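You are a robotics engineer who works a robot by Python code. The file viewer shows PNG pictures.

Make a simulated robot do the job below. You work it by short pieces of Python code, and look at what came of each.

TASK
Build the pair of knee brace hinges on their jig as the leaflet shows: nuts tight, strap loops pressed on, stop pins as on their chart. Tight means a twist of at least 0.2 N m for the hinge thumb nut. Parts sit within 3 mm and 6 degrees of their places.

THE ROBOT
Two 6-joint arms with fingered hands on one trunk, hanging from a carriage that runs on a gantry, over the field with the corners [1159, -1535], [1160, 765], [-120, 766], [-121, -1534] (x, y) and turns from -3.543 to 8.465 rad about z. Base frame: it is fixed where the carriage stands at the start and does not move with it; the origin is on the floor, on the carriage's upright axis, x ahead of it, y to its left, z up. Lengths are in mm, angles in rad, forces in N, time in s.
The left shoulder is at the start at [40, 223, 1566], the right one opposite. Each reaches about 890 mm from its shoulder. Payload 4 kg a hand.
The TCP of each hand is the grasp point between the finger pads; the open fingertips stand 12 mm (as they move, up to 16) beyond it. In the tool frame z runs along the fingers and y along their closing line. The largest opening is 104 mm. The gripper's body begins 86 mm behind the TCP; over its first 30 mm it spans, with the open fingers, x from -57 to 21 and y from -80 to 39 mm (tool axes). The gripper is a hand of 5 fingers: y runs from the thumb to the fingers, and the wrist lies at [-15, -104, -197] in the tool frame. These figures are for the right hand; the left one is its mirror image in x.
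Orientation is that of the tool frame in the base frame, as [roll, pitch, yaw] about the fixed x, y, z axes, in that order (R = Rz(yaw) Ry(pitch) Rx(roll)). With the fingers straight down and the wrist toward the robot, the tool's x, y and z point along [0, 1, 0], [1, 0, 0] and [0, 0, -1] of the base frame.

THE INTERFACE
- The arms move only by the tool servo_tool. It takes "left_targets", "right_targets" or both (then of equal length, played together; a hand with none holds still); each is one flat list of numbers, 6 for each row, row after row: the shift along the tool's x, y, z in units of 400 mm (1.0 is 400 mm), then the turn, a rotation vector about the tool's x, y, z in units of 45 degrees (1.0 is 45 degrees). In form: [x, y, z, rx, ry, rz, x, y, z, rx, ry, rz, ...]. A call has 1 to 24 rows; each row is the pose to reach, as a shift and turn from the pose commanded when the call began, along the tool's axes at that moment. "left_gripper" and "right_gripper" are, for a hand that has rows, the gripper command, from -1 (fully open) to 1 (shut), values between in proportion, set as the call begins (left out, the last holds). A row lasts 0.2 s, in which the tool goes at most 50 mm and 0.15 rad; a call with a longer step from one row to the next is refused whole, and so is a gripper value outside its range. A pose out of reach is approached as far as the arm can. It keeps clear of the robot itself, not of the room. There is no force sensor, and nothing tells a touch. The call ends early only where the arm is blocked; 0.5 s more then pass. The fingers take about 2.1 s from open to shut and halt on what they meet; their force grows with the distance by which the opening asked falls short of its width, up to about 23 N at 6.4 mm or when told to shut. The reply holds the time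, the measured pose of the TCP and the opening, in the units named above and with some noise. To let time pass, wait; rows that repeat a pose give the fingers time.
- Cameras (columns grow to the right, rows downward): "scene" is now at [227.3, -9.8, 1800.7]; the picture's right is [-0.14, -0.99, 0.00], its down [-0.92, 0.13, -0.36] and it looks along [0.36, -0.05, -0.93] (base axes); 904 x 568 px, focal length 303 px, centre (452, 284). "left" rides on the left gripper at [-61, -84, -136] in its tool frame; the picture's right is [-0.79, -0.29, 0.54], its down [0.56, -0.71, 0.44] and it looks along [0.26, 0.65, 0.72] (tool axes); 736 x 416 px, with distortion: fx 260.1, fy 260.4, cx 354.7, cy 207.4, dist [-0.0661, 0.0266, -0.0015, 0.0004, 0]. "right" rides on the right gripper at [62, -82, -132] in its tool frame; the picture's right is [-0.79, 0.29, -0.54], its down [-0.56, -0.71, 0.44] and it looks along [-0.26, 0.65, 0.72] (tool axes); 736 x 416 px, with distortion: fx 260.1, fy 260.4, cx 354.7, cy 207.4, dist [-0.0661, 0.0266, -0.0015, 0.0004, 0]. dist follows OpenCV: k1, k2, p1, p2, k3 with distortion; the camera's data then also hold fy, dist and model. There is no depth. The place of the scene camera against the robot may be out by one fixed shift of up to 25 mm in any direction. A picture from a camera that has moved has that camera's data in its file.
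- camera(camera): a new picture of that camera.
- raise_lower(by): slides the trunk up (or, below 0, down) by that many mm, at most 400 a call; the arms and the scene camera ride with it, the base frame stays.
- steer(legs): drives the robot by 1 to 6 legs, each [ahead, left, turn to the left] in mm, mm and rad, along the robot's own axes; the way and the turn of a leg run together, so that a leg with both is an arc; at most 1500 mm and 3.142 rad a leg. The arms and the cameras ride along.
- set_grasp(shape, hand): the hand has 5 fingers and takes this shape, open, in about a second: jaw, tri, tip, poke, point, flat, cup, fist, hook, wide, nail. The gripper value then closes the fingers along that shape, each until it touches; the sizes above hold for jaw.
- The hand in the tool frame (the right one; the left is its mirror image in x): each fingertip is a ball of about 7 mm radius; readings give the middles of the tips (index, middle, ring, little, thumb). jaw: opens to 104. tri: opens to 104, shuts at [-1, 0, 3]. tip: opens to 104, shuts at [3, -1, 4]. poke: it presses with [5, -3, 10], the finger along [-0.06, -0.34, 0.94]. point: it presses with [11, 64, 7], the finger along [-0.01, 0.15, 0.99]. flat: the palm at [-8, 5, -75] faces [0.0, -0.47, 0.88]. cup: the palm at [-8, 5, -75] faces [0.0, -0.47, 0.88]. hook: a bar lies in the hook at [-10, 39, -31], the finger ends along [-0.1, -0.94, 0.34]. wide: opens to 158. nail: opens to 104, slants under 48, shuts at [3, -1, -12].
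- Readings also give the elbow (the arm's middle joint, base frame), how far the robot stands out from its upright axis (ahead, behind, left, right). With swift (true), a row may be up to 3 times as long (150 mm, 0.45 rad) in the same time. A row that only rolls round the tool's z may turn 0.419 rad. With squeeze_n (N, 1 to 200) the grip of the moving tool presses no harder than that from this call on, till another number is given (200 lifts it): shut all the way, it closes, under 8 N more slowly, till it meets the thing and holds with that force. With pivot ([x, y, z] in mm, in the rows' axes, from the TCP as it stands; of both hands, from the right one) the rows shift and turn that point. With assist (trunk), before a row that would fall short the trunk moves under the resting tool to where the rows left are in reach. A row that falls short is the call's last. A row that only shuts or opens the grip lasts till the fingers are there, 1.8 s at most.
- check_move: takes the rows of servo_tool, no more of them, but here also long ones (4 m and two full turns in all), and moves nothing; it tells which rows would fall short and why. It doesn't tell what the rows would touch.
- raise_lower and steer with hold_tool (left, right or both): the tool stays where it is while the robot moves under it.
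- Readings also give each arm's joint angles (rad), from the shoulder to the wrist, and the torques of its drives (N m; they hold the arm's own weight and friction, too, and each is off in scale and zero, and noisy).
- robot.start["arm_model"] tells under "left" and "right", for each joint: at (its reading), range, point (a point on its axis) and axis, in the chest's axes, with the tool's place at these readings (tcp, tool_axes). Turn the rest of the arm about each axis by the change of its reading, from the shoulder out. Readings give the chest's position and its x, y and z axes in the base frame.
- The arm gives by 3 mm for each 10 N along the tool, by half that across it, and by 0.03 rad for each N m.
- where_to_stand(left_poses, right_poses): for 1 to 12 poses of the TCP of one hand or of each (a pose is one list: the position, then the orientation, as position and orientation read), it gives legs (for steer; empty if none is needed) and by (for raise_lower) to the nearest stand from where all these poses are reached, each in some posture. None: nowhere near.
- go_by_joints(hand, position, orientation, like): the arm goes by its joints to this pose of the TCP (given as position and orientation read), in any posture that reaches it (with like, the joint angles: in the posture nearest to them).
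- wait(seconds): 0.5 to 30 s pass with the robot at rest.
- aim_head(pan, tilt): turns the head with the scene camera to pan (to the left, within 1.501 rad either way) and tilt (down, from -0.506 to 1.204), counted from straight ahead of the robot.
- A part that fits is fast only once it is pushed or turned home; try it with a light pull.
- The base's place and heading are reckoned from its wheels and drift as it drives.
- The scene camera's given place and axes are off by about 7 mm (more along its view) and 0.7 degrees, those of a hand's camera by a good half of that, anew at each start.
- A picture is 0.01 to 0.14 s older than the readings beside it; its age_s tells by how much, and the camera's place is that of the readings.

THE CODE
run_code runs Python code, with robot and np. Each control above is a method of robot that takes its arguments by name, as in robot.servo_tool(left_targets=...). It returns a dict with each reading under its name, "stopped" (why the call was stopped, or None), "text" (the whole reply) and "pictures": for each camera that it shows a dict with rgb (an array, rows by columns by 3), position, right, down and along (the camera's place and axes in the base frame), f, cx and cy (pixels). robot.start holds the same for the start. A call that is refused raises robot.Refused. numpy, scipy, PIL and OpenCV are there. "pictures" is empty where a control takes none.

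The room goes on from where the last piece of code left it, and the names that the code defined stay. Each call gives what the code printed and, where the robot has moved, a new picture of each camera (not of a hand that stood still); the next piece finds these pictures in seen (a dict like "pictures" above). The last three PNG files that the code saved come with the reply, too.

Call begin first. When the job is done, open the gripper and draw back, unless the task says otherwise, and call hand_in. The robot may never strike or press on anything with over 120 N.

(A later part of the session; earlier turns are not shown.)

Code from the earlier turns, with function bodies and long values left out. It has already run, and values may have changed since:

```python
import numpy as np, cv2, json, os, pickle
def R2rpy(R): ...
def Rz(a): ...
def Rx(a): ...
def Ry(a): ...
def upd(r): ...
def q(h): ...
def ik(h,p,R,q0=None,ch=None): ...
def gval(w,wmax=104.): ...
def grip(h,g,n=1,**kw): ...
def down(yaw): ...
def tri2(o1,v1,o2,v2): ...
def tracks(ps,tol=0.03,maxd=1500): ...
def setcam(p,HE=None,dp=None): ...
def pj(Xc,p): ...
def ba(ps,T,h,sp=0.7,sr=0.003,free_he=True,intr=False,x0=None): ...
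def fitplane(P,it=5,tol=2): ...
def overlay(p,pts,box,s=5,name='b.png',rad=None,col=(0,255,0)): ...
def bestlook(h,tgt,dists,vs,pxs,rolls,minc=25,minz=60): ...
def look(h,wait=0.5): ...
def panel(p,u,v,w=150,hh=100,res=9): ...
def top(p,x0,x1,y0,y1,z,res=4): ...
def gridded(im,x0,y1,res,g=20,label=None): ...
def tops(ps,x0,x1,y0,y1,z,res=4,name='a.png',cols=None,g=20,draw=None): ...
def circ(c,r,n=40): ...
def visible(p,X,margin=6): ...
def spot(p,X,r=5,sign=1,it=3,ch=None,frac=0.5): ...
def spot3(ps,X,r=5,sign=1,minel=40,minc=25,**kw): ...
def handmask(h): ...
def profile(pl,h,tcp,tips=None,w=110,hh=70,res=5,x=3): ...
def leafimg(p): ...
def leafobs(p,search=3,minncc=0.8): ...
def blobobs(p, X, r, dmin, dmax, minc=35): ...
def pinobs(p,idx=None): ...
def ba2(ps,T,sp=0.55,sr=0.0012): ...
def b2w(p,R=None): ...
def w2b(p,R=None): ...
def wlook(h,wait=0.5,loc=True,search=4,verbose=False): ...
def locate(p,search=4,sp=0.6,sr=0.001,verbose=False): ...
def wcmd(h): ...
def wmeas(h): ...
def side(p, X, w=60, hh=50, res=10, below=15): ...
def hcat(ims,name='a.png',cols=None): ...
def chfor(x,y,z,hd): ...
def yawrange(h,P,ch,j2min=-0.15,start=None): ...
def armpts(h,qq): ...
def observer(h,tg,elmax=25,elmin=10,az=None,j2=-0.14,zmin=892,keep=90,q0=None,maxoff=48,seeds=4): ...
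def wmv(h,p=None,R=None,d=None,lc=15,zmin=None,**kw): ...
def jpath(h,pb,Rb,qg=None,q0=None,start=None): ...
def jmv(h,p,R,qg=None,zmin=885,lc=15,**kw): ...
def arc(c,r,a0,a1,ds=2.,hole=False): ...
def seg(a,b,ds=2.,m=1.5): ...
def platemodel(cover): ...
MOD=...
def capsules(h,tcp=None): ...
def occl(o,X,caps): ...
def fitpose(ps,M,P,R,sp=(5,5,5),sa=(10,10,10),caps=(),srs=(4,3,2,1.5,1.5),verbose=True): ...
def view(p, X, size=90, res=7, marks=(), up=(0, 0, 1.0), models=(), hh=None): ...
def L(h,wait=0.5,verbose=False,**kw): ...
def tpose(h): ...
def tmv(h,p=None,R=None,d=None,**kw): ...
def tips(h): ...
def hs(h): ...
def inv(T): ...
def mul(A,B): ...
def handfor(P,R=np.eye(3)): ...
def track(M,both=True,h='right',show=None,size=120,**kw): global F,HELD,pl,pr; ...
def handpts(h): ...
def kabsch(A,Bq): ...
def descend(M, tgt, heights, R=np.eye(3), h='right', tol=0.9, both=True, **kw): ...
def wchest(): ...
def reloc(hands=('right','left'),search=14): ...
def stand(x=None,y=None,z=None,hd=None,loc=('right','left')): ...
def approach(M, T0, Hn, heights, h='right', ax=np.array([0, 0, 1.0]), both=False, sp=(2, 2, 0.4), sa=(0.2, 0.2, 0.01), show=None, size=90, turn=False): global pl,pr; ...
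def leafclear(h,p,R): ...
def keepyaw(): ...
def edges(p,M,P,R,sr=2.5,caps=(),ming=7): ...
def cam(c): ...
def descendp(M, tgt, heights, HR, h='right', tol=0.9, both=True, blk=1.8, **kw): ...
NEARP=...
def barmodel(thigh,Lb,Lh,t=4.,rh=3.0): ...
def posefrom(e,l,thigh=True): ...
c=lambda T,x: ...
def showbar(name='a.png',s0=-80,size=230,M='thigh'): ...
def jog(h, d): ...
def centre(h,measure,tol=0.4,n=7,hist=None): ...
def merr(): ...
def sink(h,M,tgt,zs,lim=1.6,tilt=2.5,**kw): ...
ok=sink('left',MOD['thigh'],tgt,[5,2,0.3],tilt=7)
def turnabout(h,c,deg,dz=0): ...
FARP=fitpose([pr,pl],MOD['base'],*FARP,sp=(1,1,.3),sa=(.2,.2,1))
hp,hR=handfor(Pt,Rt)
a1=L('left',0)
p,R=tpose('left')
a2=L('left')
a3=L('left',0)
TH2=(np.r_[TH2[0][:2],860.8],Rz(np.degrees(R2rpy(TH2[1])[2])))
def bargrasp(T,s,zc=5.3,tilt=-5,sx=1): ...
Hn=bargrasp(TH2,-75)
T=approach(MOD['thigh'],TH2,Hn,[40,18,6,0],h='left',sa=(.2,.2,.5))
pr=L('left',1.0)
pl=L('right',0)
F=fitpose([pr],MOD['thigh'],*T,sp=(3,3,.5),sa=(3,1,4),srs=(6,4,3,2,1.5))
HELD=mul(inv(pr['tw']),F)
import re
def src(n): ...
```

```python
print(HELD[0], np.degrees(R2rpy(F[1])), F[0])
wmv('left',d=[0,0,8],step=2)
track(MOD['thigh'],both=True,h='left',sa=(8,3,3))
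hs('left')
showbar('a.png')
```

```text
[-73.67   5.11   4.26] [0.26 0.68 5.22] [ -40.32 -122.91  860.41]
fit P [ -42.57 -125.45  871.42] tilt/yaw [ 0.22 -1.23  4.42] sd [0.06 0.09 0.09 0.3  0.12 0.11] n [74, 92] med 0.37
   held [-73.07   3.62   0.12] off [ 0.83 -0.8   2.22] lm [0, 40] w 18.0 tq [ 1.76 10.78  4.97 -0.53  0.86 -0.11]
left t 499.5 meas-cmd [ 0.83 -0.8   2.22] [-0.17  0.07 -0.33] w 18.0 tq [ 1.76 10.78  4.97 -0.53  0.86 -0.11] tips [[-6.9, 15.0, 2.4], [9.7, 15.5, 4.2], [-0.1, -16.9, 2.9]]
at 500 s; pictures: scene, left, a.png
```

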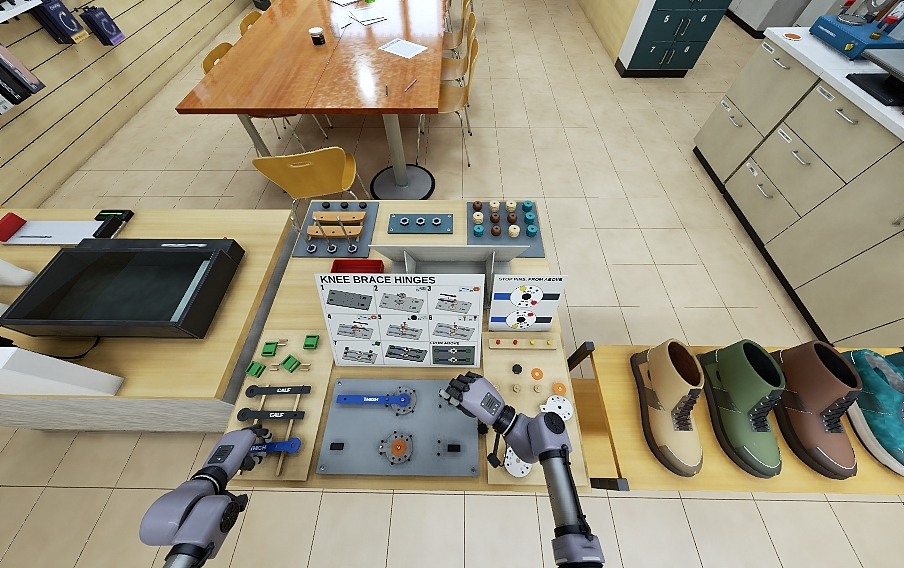

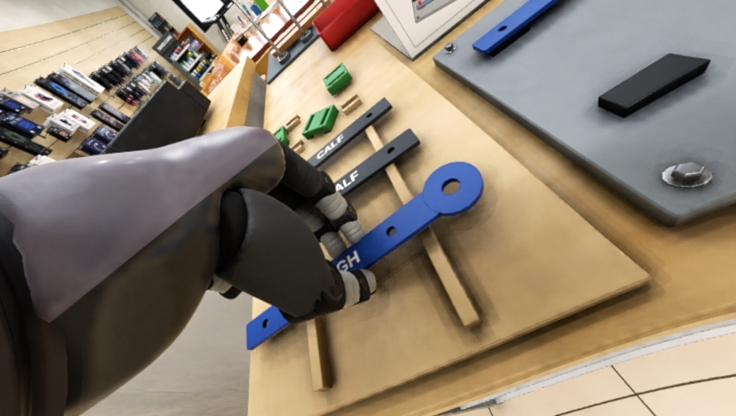

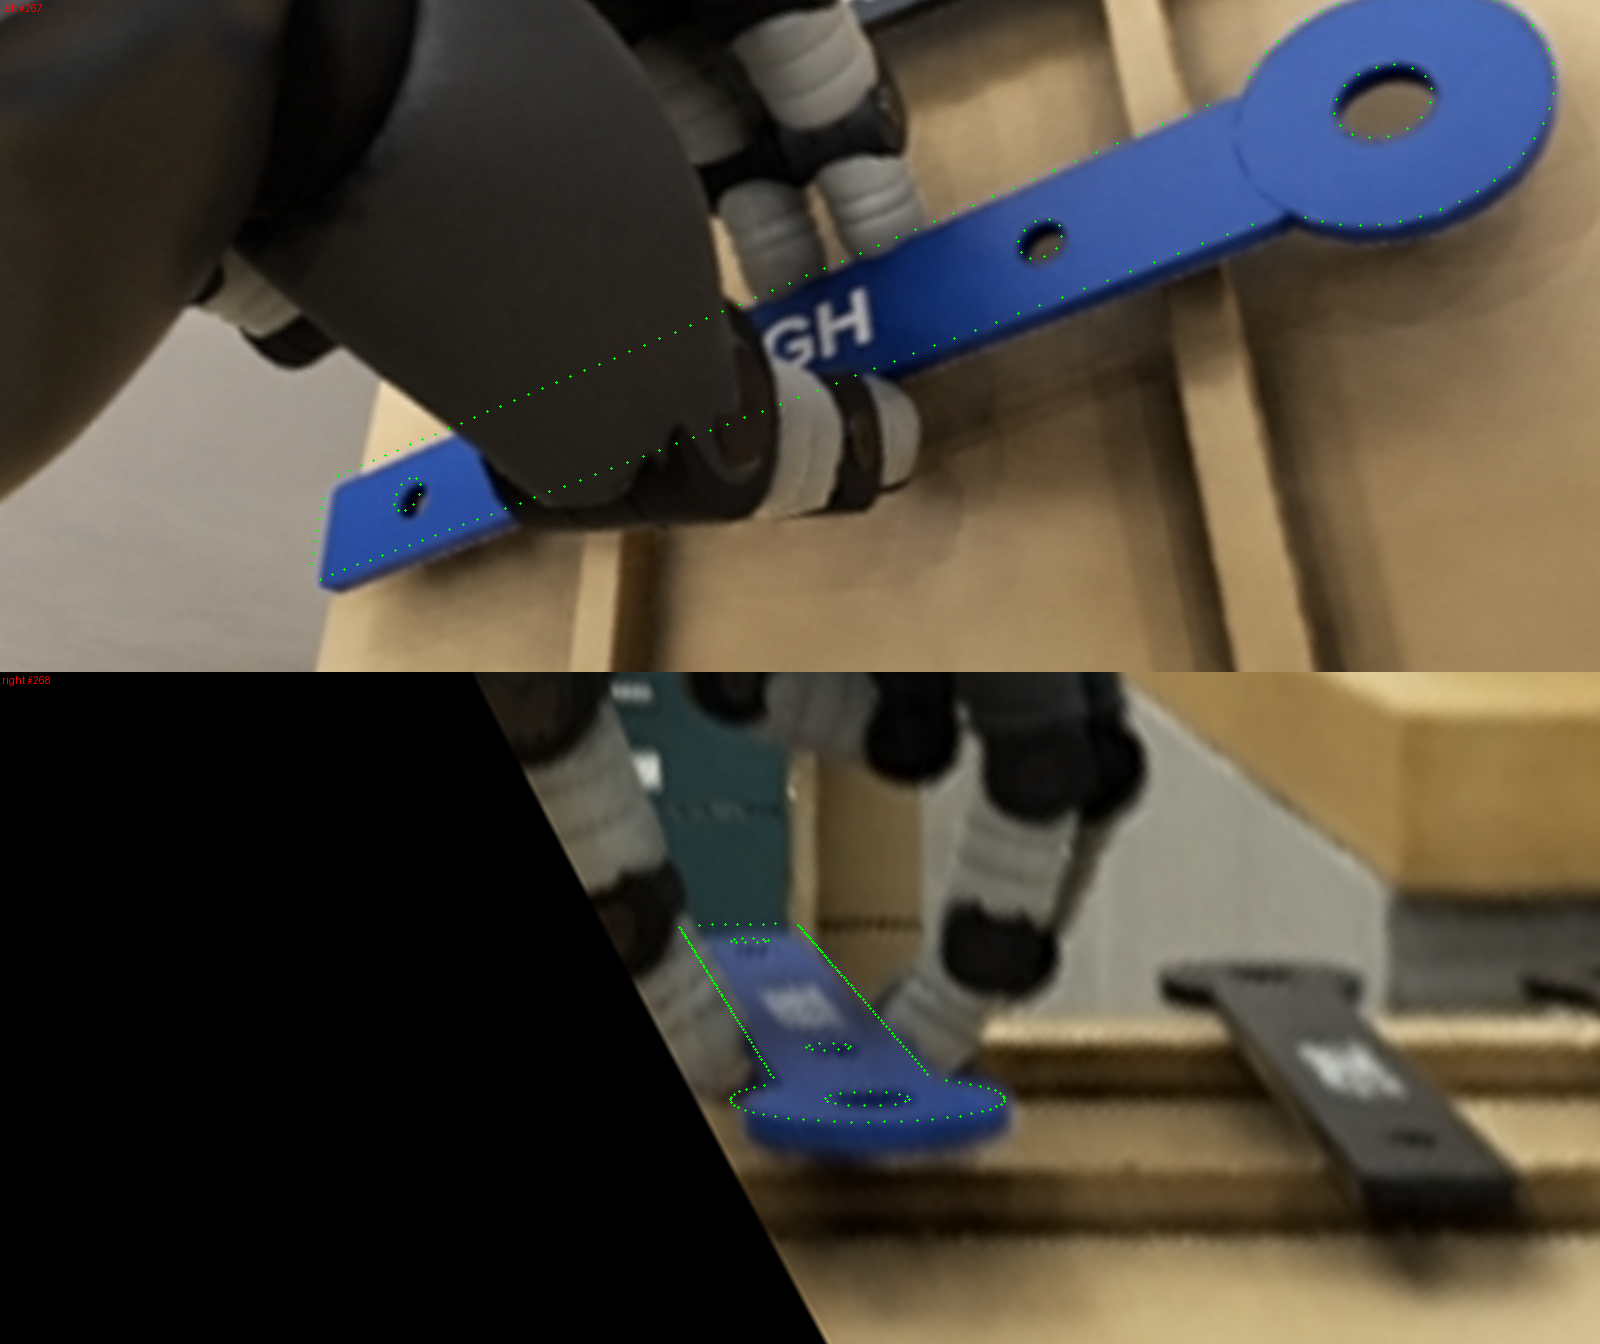

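```python
wmv('left',d=[0,0,38],step=8)
tgt=np.array([NEARP[0],NEARP[1],862.9]) if len(NEARP)==3 else None
print(NEARP,FARP)
hp=handfor(tgt+[0,0,35]); print(hp[0],np.degrees(R2rpy(hp[1])),ik('left',*w2b(*hp)))
hp=handfor(tgt); print(ik('left',*w2b(*hp)))
po,Ro=observer('right',(200,-125,868),zmin=900,maxoff=42,az=(152,4),elmax=24,q0=q('right'),seeds=1)
print(wcmd('right')[0],q('right'))
```

```text
(array([ 219.4 , -125.16,  856.92]), array([[ 1.  ,  0.01, -0.  ],
       [-0.01,  1.  , -0.  ],
       [ 0.  ,  0.  ,  1.  ]])) (array([219.48, -13.02, 857.68]), array([[ 1., -0., -0.],
       [ 0.,  1.,  0.],
       [ 0., -0.,  1.]]))
Traceback (most recent call last):
  File "code94", line 4, in <module>
    hp=handfor(tgt+[0,0,35]); print(hp[0],np.degrees(R2rpy(hp[1])),ik('left',*w2b(*hp)))
               ~~~^~~~~~~~~
TypeError: unsupported operand type(s) for +: 'NoneType' and 'list'
at 501 s; pictures: scene, left
```

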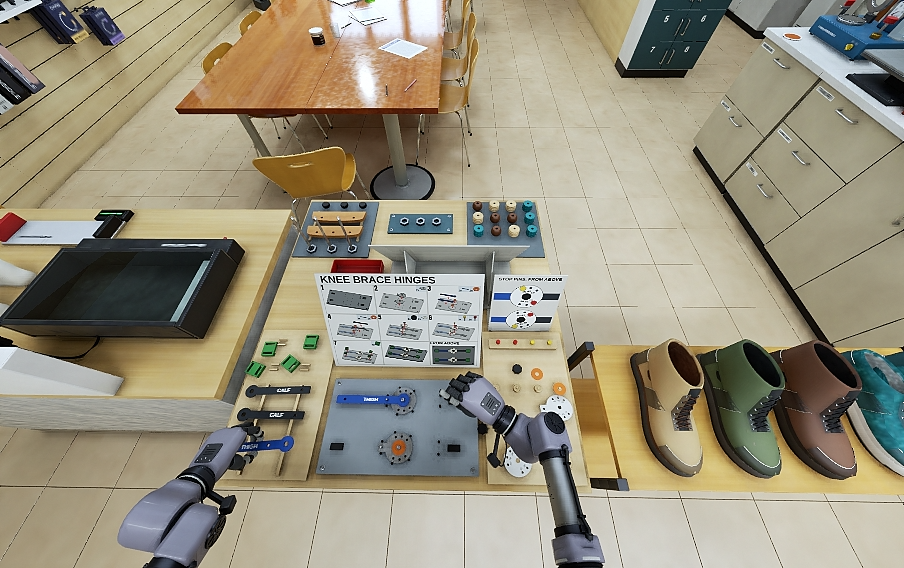

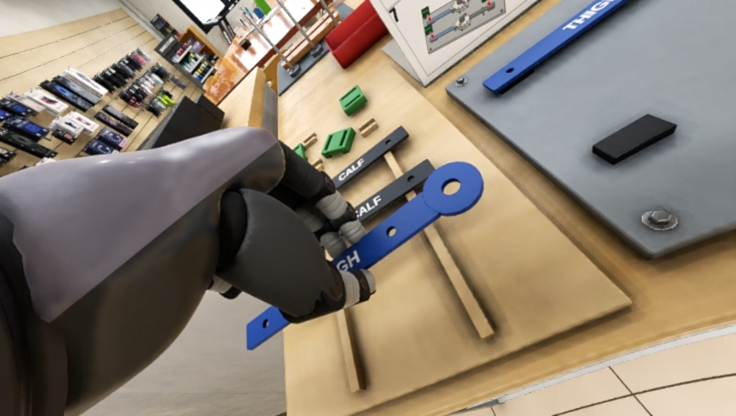

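```python
tgt=np.array([NEARP[0][0],NEARP[0][1],862.9])
hp=handfor(tgt+[0,0,35]); print(hp[0],np.degrees(R2rpy(hp[1])),ik('left',*w2b(*hp)))
hp=handfor(tgt); print(ik('left',*w2b(*hp)))
po,Ro=observer('right',(200,-125,868),zmin=900,maxoff=42,az=(152,4),elmax=24,q0=q('right'),seeds=1)
print(wcmd('right')[0],q('right'))
```

```text
[ 146.25 -125.39  899.22] [175.6   -1.16 177.35] (array([-0.51, -0.09,  0.  ,  1.9 , -0.02, -0.67, -0.12]), 8.18261614661294e-11)
(array([-0.48, -0.08,  0.  ,  1.77, -0.03, -0.57, -0.1 ]), 1.2257492911784012e-11)
observer right p [352.14 -79.2  960.39] d 282 px 121 254 el 18 az 156 cost 209 zmin 900 x range 326.0 632.0 q [-0.3  -0.14  0.    1.53  1.83 -0.98 -2.1 ]
[338.93   1.14 964.89] [-0.05 -0.14  0.    1.34  1.76 -0.99 -2.02]
at 501 s; pictures: none, as the robot has not moved
```

```python
jmv('right',po,Ro,qg=[-0.3,-.14,0,1.53,1.83,-.98,-2.1])
hp=handfor(tgt+[0,0,42])
tmv('left',*hp,step=25,zmin=880)
track(MOD['thigh'],both=True,h='left',sp=(3,3,3),sa=(5,3,3),srs=(6,4,3,2,1.5,1.5))
track(MOD['thigh'],both=True,h='left',sp=(3,3,3),sa=(5,3,3))
showbar('a.png')
```

```text
fit P [ 218.99 -123.41  900.38] tilt/yaw [0.03 2.77 1.19] sd [0.07 0.08 0.07 0.24 0.1  0.11] n [78, 78] med 0.27
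   held [-73.05   3.91   3.76] off [0.49 0.08 1.19] lm [46, 30] w 17.5 tq [ 1.38 -0.04  8.13 -0.58  0.87  0.  ]
fit P [ 219.   -123.39  900.37] tilt/yaw [0.1  2.78 1.23] sd [0.07 0.08 0.07 0.23 0.1  0.11] n [79, 78] med 0.26
   held [-73.07   3.94   3.81] off [0.47 0.04 1.21] lm [46, 31] w 17.5 tq [ 1.03  0.4   7.79 -0.6   0.88  0.  ]
at 506 s; pictures: scene, right, left, a.png
```

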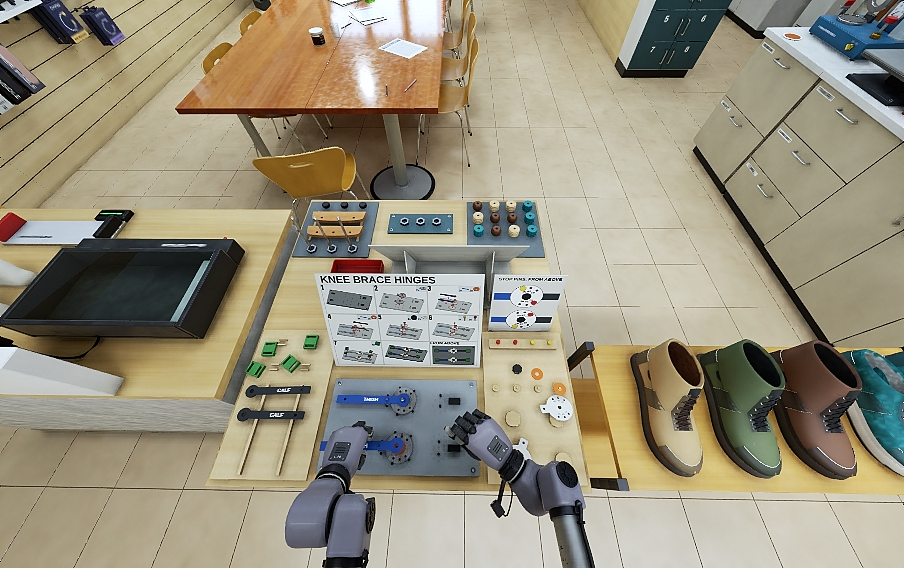

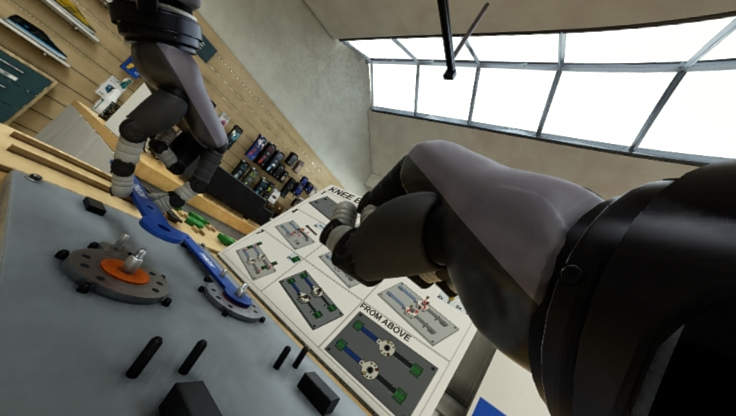

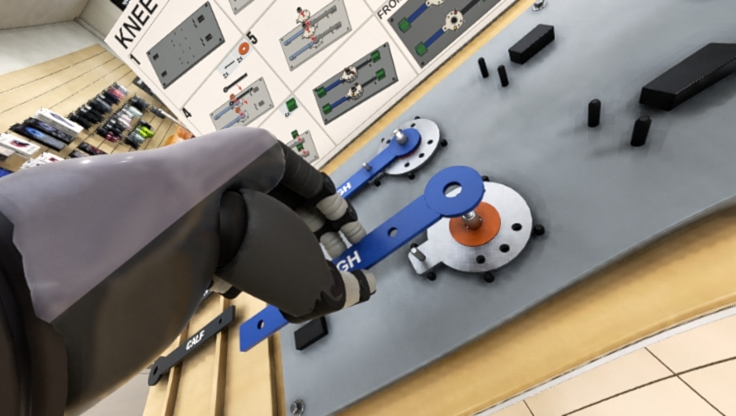

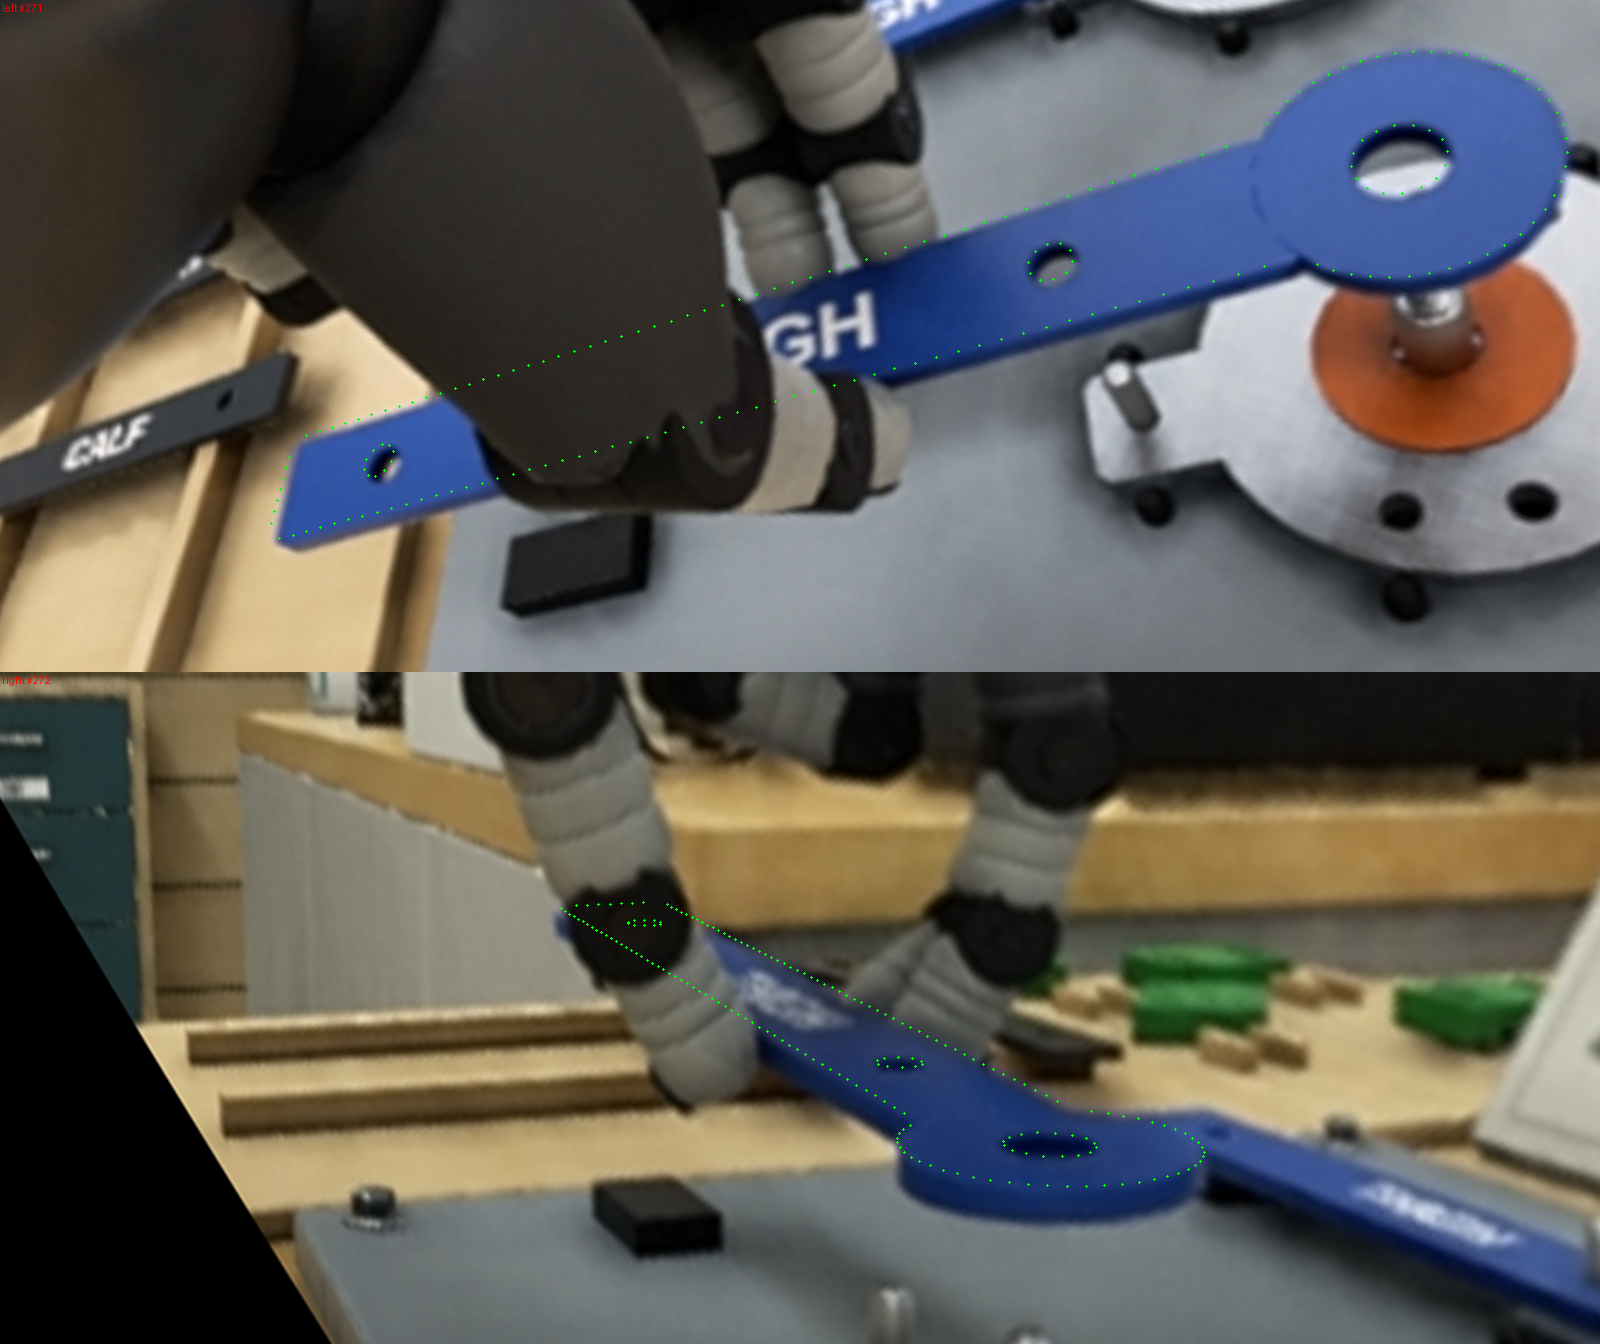

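```python
Rt=Rz(-0.5)
tmv('left',*handfor(tgt+[0,0,23],Rt),step=6)
track(MOD['thigh'],both=True,h='left')
B=fitpose([pr,pl],MOD['base'],*NEARP,sp=(1,1,.3),sa=(.3,.3,2))
hcat([view(p,tgt+[-20,0,8],90,9,models=[(MOD['thigh'],*F),(MOD['base'],*B,(255,0,255))]) for p in (pr,pl)],'a.png')
```

```text
fit P [ 219.41 -126.34  888.83] tilt/yaw [ 0.41 -1.4  -1.78] sd [0.08 0.08 0.06 0.19 0.1  0.12] n [76, 89] med 0.22
   held [-73.13   2.07   1.7 ] off [0.63 0.82 2.03] lm [47, 31] w 17.7 tq [ 0.75  0.56  7.49 -0.6   0.81 -0.03]
fit P [ 219.24 -125.68  857.51] tilt/yaw [ 0.04 -0.01 -0.97] sd [0.04 0.04 0.05 0.11 0.09 0.12] n [125, 160] med 0.17
at 507 s; pictures: scene, left, a.png
```

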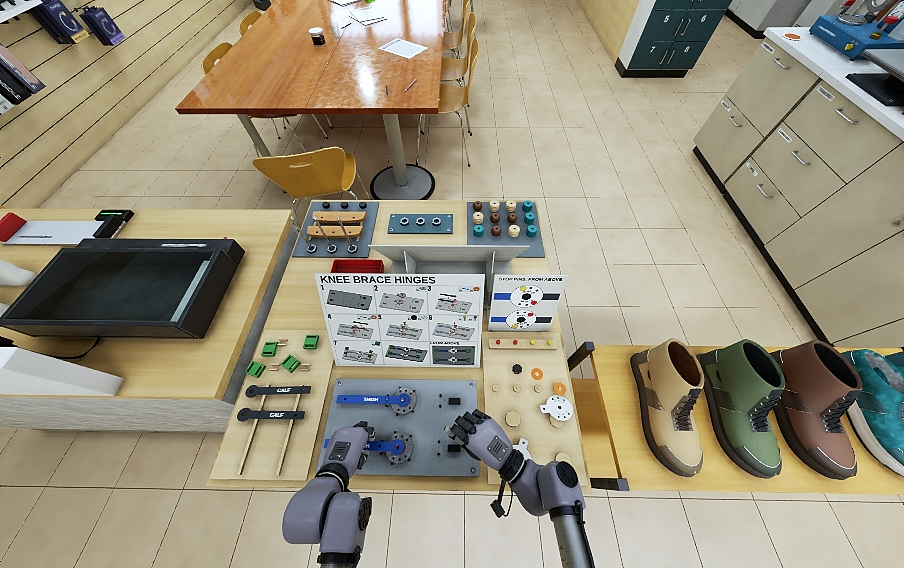

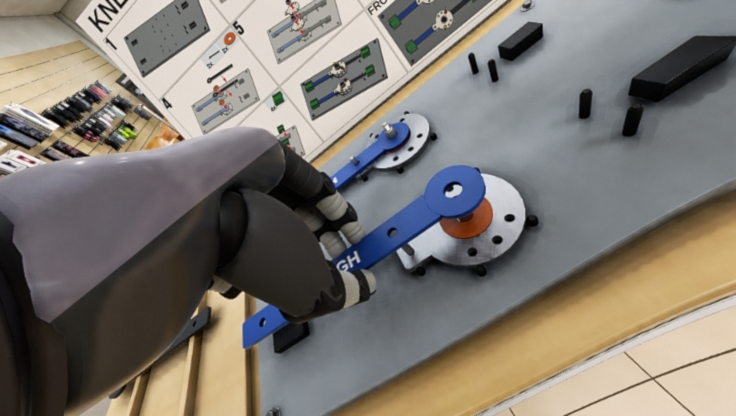

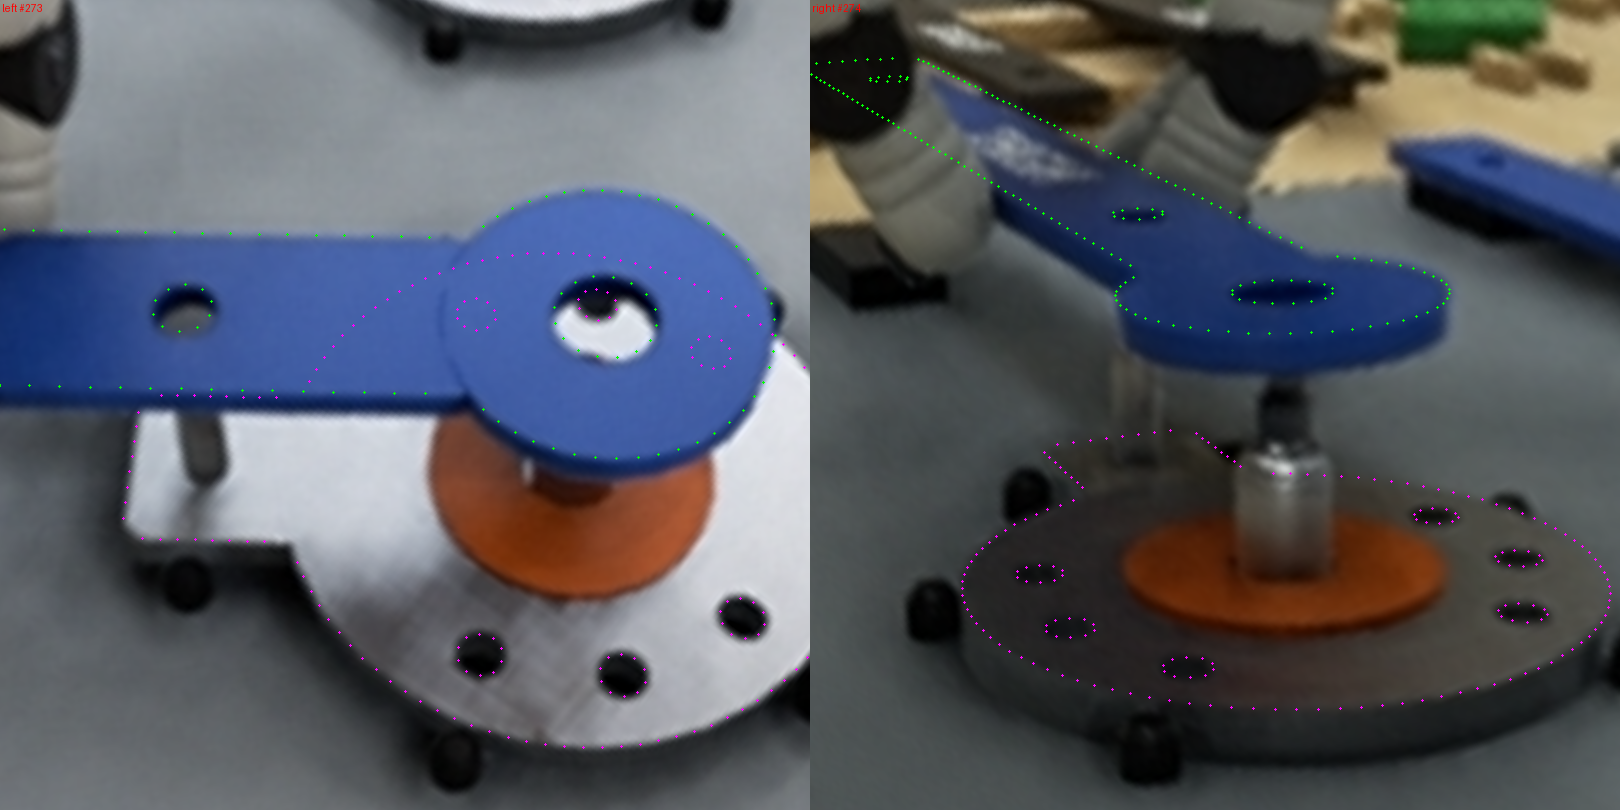

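```python
for k in range(2): track(MOD['thigh'],both=True,h='left')
tgt=np.array([219.25,-125.6,862.9]); Rt=Rz(-0.9)
tmv('left',*handfor(tgt+[0,0,21],Rt@Ry(0.5)),step=3)
for k in range(2): track(MOD['thigh'],both=True,h='left')
hs('left')
```

```text
fit P [ 219.29 -126.69  888.49] tilt/yaw [ 0.72 -1.43 -2.21] sd [0.08 0.08 0.06 0.2  0.1  0.12] n [76, 89] med 0.23
   held [-72.98   1.84   1.91] off [0.66 0.68 1.93] lm [47, 31] w 17.7 tq [ 1.52  0.15  7.93 -0.55  0.83 -0.04]
fit P [ 219.29 -126.58  888.46] tilt/yaw [ 0.72 -1.35 -2.16] sd [0.08 0.07 0.06 0.19 0.1  0.12] n [76, 91] med 0.21
   held [-72.96   1.91   1.96] off [0.68 0.71 1.95] lm [47, 31] w 17.7 tq [ 1.71  0.28  7.89 -0.51  0.89  0.03]
fit P [ 219.69 -126.01  882.93] tilt/yaw [ 0.29  0.14 -1.32] sd [0.06 0.08 0.07 0.22 0.12 0.14] n [78, 91] med 0.27
   held [-72.9    1.65   1.73] off [1.19 0.53 0.9 ] lm [42, 31] w 17.7 tq [ 1.25  0.04  8.21 -0.63  0.81  0.  ]
fit P [ 219.65 -126.1   882.95] tilt/yaw [ 0.12  0.05 -1.4 ] sd [0.06 0.07 0.07 0.22 0.11 0.13] n [78, 90] med 0.29
   held [-72.78   1.63   1.64] off [1.28 0.46 0.82] lm [42, 31] w 17.7 tq [ 1.16  0.44  7.7  -0.6   0.82 -0.09]
left t 509.8 meas-cmd [ 0.61 -0.83  1.7 ] [ 0.23 -0.1   0.03] w 17.7 tq [ 1.16  0.44  7.7  -0.6   0.82 -0.09] tips [[-6.3, 15.1, 3.4], [10.5, 15.2, 2.8], [-0.1, -16.9, 2.9]]
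at 510 s; pictures: scene, left
```

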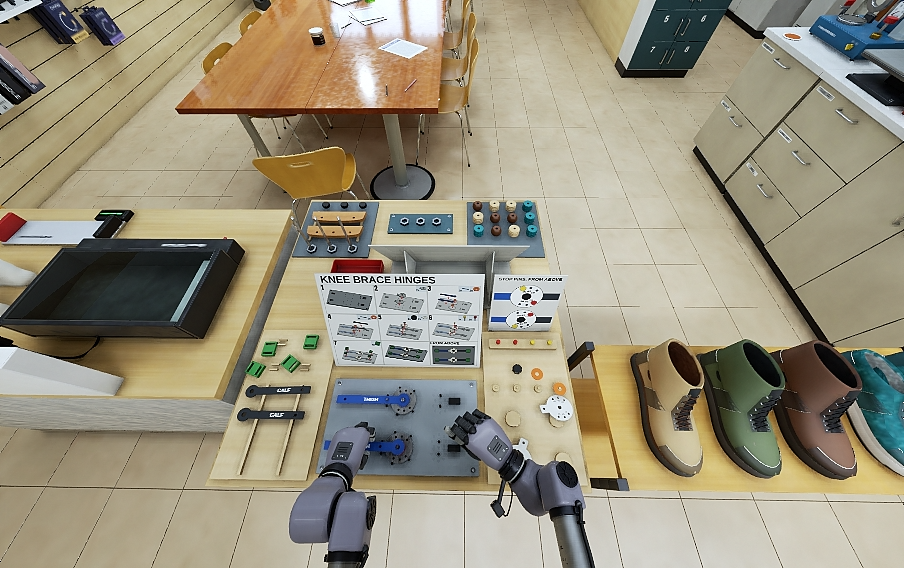

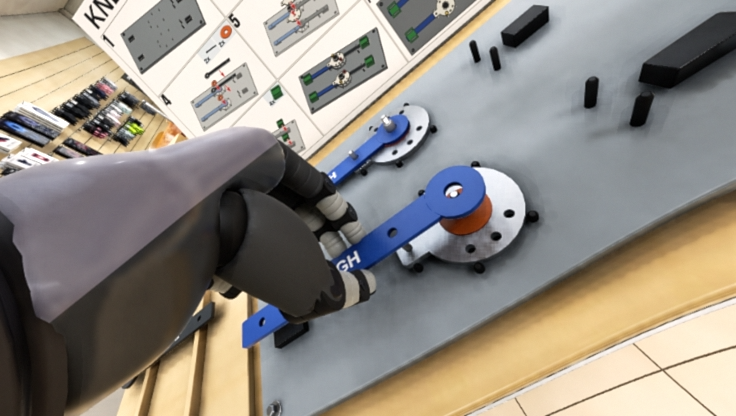

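```python
wmv('left',d=[0,0,-4],step=2)
def meas():
    track(MOD['thigh'],both=True,h='left')
    return (F[0]+F[1]@[-15,0,-4]-(tgt+Rt@[-15,0,0]))[:2]
ok=centre('left',meas,tol=0.4,n=5); print(ok)
if ok: ok=sink('left',MOD['thigh'],tgt,[12,9,6,3,0.5],tilt=7)
showbar('a.png')
```

```text
Traceback (most recent call last):
  File "code99", line 5, in <module>
    ok=centre('left',meas,tol=0.4,n=5); print(ok)
  File "code99", line 3, in meas
    track(MOD['thigh'],both=True,h='left')
    ~~~~~^^^^^^^^^^^^^^^^^^^^^^^^^^^^^^^^^
  File "code42", line 5, in track
    pr=L(h); ps=[pr]
TypeError: meas() takes 0 positional arguments but 1 was given
at 511 s; pictures: scene, left
```

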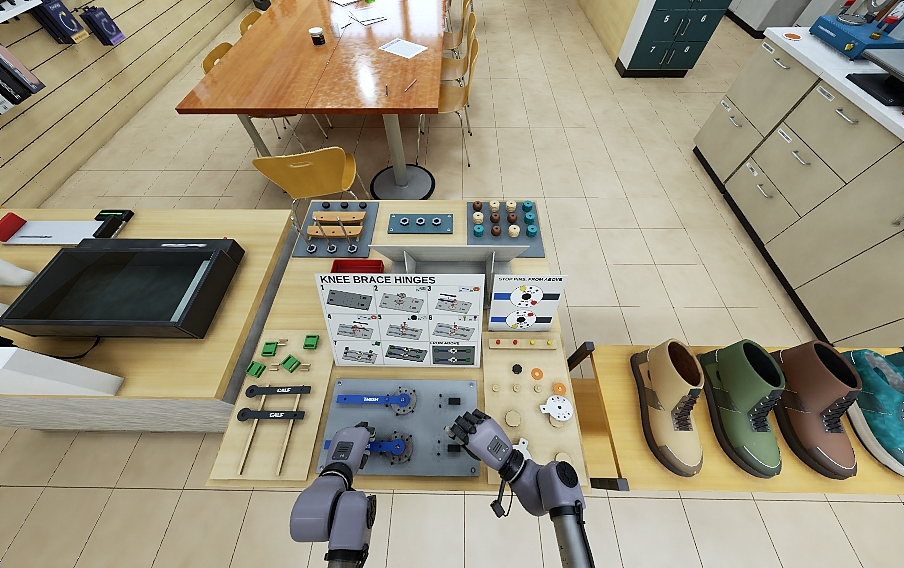

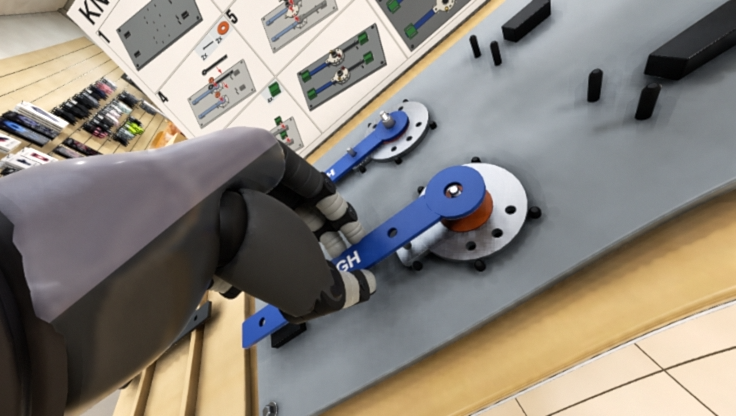

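```python
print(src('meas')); exec(src('meas')[1])
names=set()
for i_ in range(1,20):
    names|=set(re.findall(r'^def (\w+)',open(f'lib{i_}.py').read(),re.M)); names|=set(re.findall(r'^(\w+)\s*=',open(f'lib{i_}.py').read(),re.M))
print(sorted(names))
def m_bar():
    track(MOD['thigh'],both=True,h='left')
    return (F[0]+F[1]@[-15,0,-4]-(tgt+Rt@[-15,0,0]))[:2]
ok=centre('left',m_bar,tol=0.4,n=5); print(ok)
if ok: ok=sink('left',MOD['thigh'],tgt,[12,9,6,3,0.5],tilt=7)
showbar('a.png')
```

```text
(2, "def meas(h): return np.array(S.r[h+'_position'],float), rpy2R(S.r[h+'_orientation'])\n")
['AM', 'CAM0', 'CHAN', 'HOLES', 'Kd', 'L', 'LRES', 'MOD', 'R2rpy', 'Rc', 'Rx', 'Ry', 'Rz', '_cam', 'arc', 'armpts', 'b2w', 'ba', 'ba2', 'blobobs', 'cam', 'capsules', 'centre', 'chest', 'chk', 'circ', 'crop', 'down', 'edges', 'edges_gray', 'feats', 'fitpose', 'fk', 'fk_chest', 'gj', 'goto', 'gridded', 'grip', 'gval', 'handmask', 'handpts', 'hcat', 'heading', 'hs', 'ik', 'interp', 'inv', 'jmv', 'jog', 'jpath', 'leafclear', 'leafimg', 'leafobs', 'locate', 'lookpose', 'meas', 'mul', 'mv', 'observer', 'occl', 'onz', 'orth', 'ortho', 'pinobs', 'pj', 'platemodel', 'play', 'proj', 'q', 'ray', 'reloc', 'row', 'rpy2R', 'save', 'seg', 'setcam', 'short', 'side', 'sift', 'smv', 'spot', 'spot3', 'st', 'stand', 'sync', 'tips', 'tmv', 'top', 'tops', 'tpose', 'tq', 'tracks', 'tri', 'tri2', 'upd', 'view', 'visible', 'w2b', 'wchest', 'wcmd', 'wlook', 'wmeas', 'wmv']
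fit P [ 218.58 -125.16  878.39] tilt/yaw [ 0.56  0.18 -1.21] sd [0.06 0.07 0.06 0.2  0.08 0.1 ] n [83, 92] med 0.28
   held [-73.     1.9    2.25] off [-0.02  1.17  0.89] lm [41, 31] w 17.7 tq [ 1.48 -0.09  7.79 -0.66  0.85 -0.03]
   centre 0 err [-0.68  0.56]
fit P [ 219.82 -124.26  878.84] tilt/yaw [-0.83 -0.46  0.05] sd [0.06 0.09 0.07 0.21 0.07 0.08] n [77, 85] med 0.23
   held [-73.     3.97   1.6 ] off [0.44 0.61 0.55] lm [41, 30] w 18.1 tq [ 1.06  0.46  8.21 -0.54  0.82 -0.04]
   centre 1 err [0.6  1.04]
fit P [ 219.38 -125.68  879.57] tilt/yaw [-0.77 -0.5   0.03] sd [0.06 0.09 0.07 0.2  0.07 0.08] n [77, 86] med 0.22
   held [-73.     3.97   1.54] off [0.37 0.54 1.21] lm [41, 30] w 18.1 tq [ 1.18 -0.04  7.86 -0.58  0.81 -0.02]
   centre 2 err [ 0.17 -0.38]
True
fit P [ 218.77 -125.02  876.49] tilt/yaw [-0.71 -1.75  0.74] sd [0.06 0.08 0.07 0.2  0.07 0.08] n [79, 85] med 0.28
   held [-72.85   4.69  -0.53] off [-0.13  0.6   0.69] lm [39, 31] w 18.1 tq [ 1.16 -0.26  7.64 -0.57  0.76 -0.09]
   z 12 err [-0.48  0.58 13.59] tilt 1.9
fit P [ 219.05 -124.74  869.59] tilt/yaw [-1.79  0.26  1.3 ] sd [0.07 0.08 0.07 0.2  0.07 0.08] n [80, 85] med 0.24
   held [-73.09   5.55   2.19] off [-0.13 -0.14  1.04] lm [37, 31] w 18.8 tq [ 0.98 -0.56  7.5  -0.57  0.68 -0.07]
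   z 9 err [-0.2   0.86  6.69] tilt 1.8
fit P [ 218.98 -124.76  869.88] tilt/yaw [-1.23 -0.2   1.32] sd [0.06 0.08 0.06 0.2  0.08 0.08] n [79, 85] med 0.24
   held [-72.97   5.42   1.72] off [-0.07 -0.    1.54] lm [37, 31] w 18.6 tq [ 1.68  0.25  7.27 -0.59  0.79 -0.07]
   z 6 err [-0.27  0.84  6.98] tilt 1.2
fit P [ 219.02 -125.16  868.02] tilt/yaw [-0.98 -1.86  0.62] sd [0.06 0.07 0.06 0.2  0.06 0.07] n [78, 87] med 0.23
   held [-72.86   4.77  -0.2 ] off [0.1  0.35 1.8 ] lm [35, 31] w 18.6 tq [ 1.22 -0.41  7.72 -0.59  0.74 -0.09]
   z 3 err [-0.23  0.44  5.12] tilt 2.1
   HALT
at 520 s; pictures: scene, left, a.png
```

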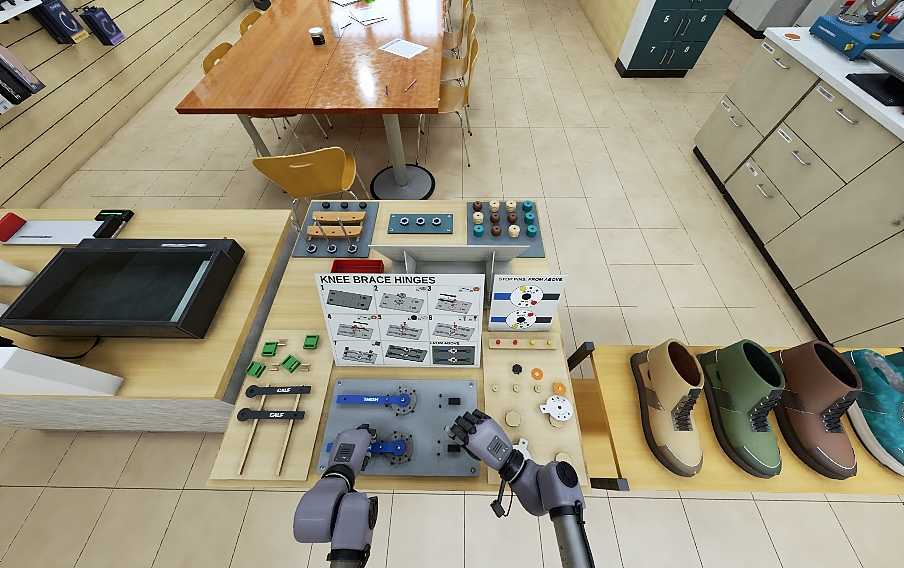

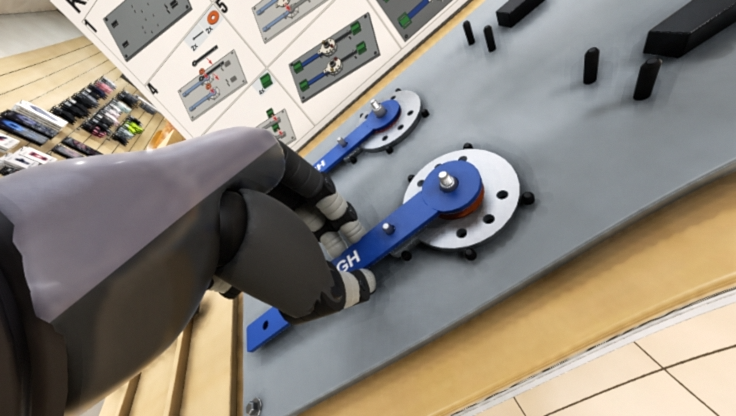

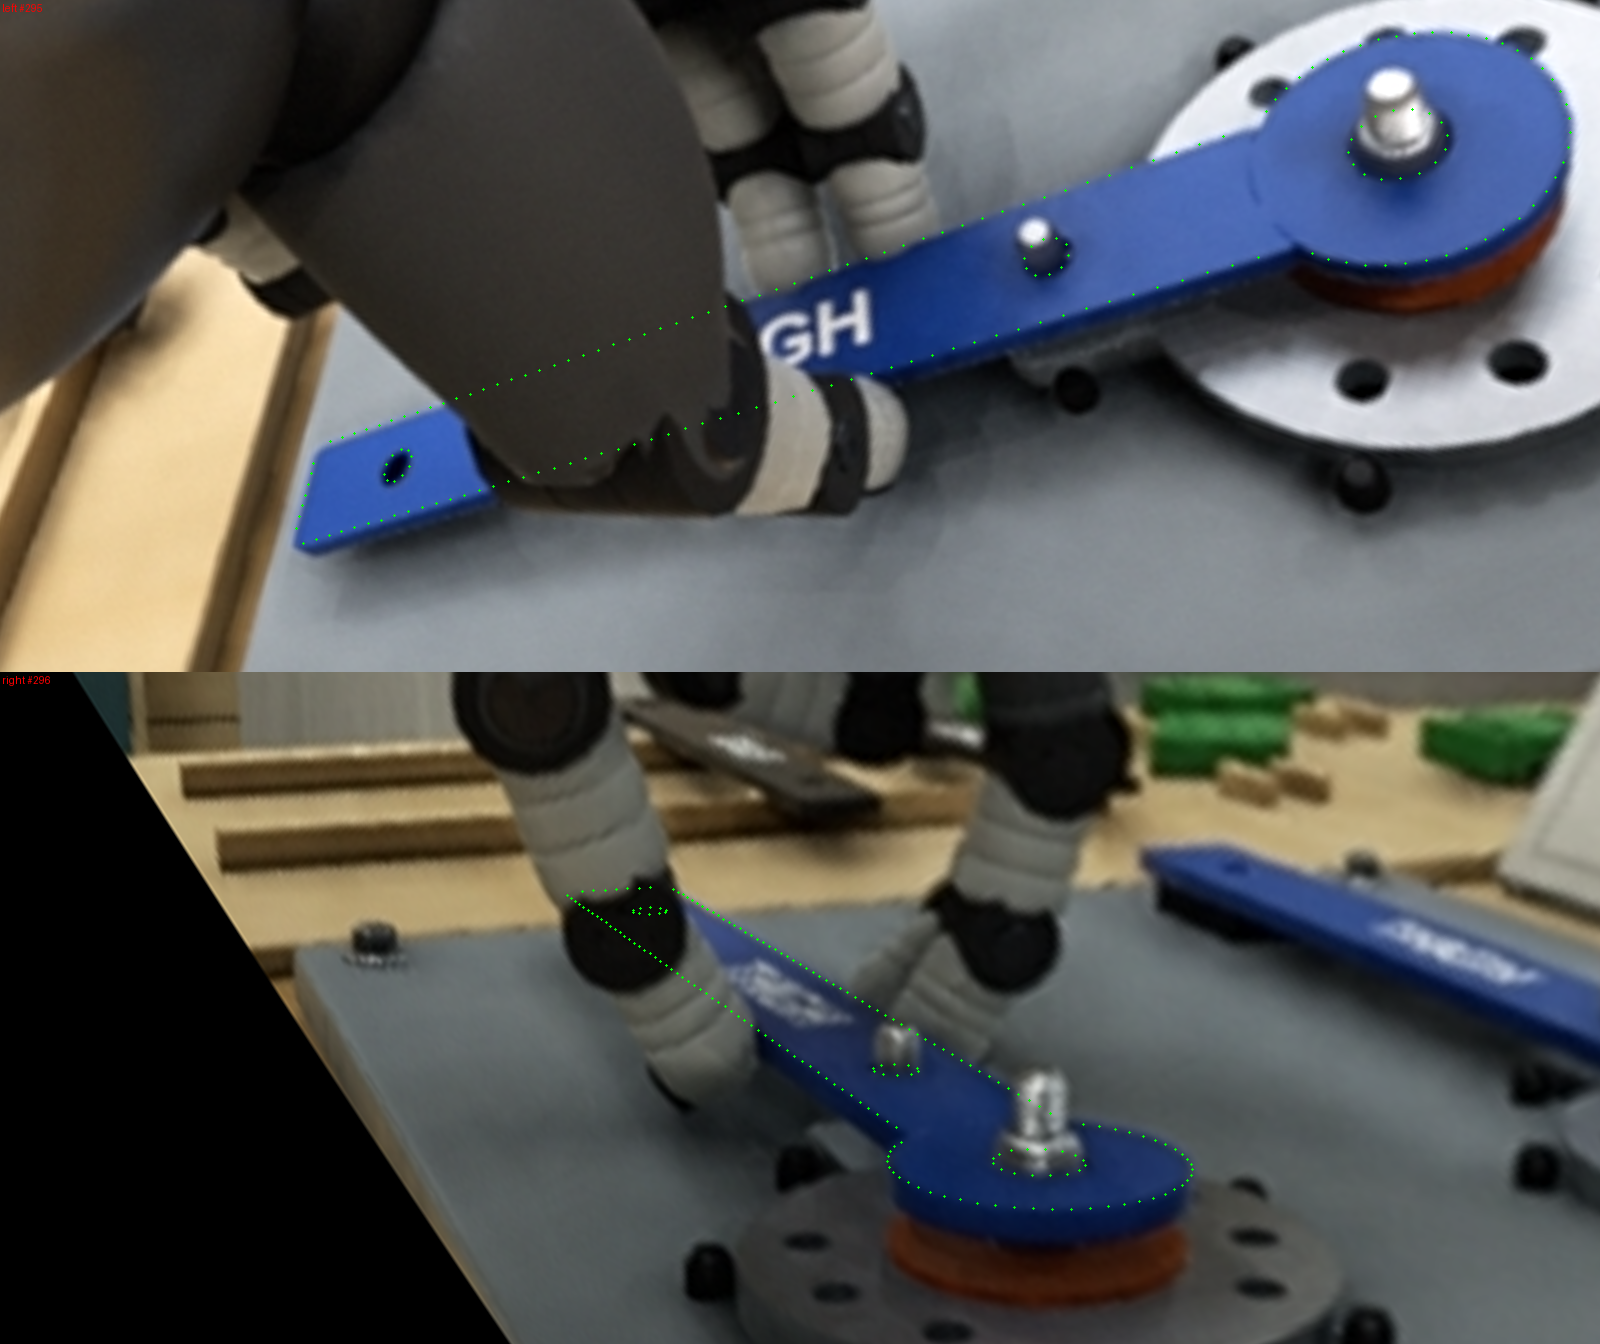

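```python
wmv('left',d=[0,0,-2.5],step=1.5); track(MOD['thigh'],both=True,h='left')
if F[0][2]-tgt[2]>2: 
    wmv('left',d=[0,0,-1.5],step=1.5); track(MOD['thigh'],both=True,h='left')
grip('left',gval(24),n=3); grip('left',gval(32),n=3)
track(MOD['thigh'],both=True,h='left')
wmv('left',d=[0,0,30],step=6)
pr=L('left'); pl=L('right',0)
THN=fitpose([pr,pl],MOD['thigh'],*F,sp=(2,2,2),sa=(2,2,2)); F=THN
B=fitpose([pr,pl],MOD['base'],*NEARP,sp=(1,1,.3),sa=(.3,.3,2))
showbar('a.png')
```

```text
fit P [ 218.57 -125.06  863.78] tilt/yaw [-0.94 -0.42  0.64] sd [0.06 0.07 0.07 0.21 0.06 0.07] n [78, 90] med 0.26
   held [-73.07   4.75   1.74] off [-0.55  0.33  1.98] lm [35, 31] w 18.6 tq [-0.15 -0.13  6.53 -0.55  0.38 -0.09]
fit P [ 218.54 -125.11  863.01] tilt/yaw [-1.38 -0.33  0.06] sd [0.06 0.07 0.07 0.21 0.06 0.07] n [92, 113] med 0.21
   held [-73.35   4.34   3.59] off [-0.85  0.59  3.09] lm [35, 30] w 33.0 tq [-0.56  0.35  4.91 -0.38  0.37 -0.15]
fit P [ 218.52 -125.01  862.83] tilt/yaw [-1.95 -0.19  0.14] sd [0.06 0.07 0.07 0.21 0.07 0.08] n [107, 128] med 0.21
fit P [ 219.11 -125.35  857.46] tilt/yaw [ 0.16  0.14 -0.36] sd [0.04 0.04 0.04 0.08 0.09 0.13] n [177, 182] med 0.15
at 527 s; pictures: scene, left, a.png
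```

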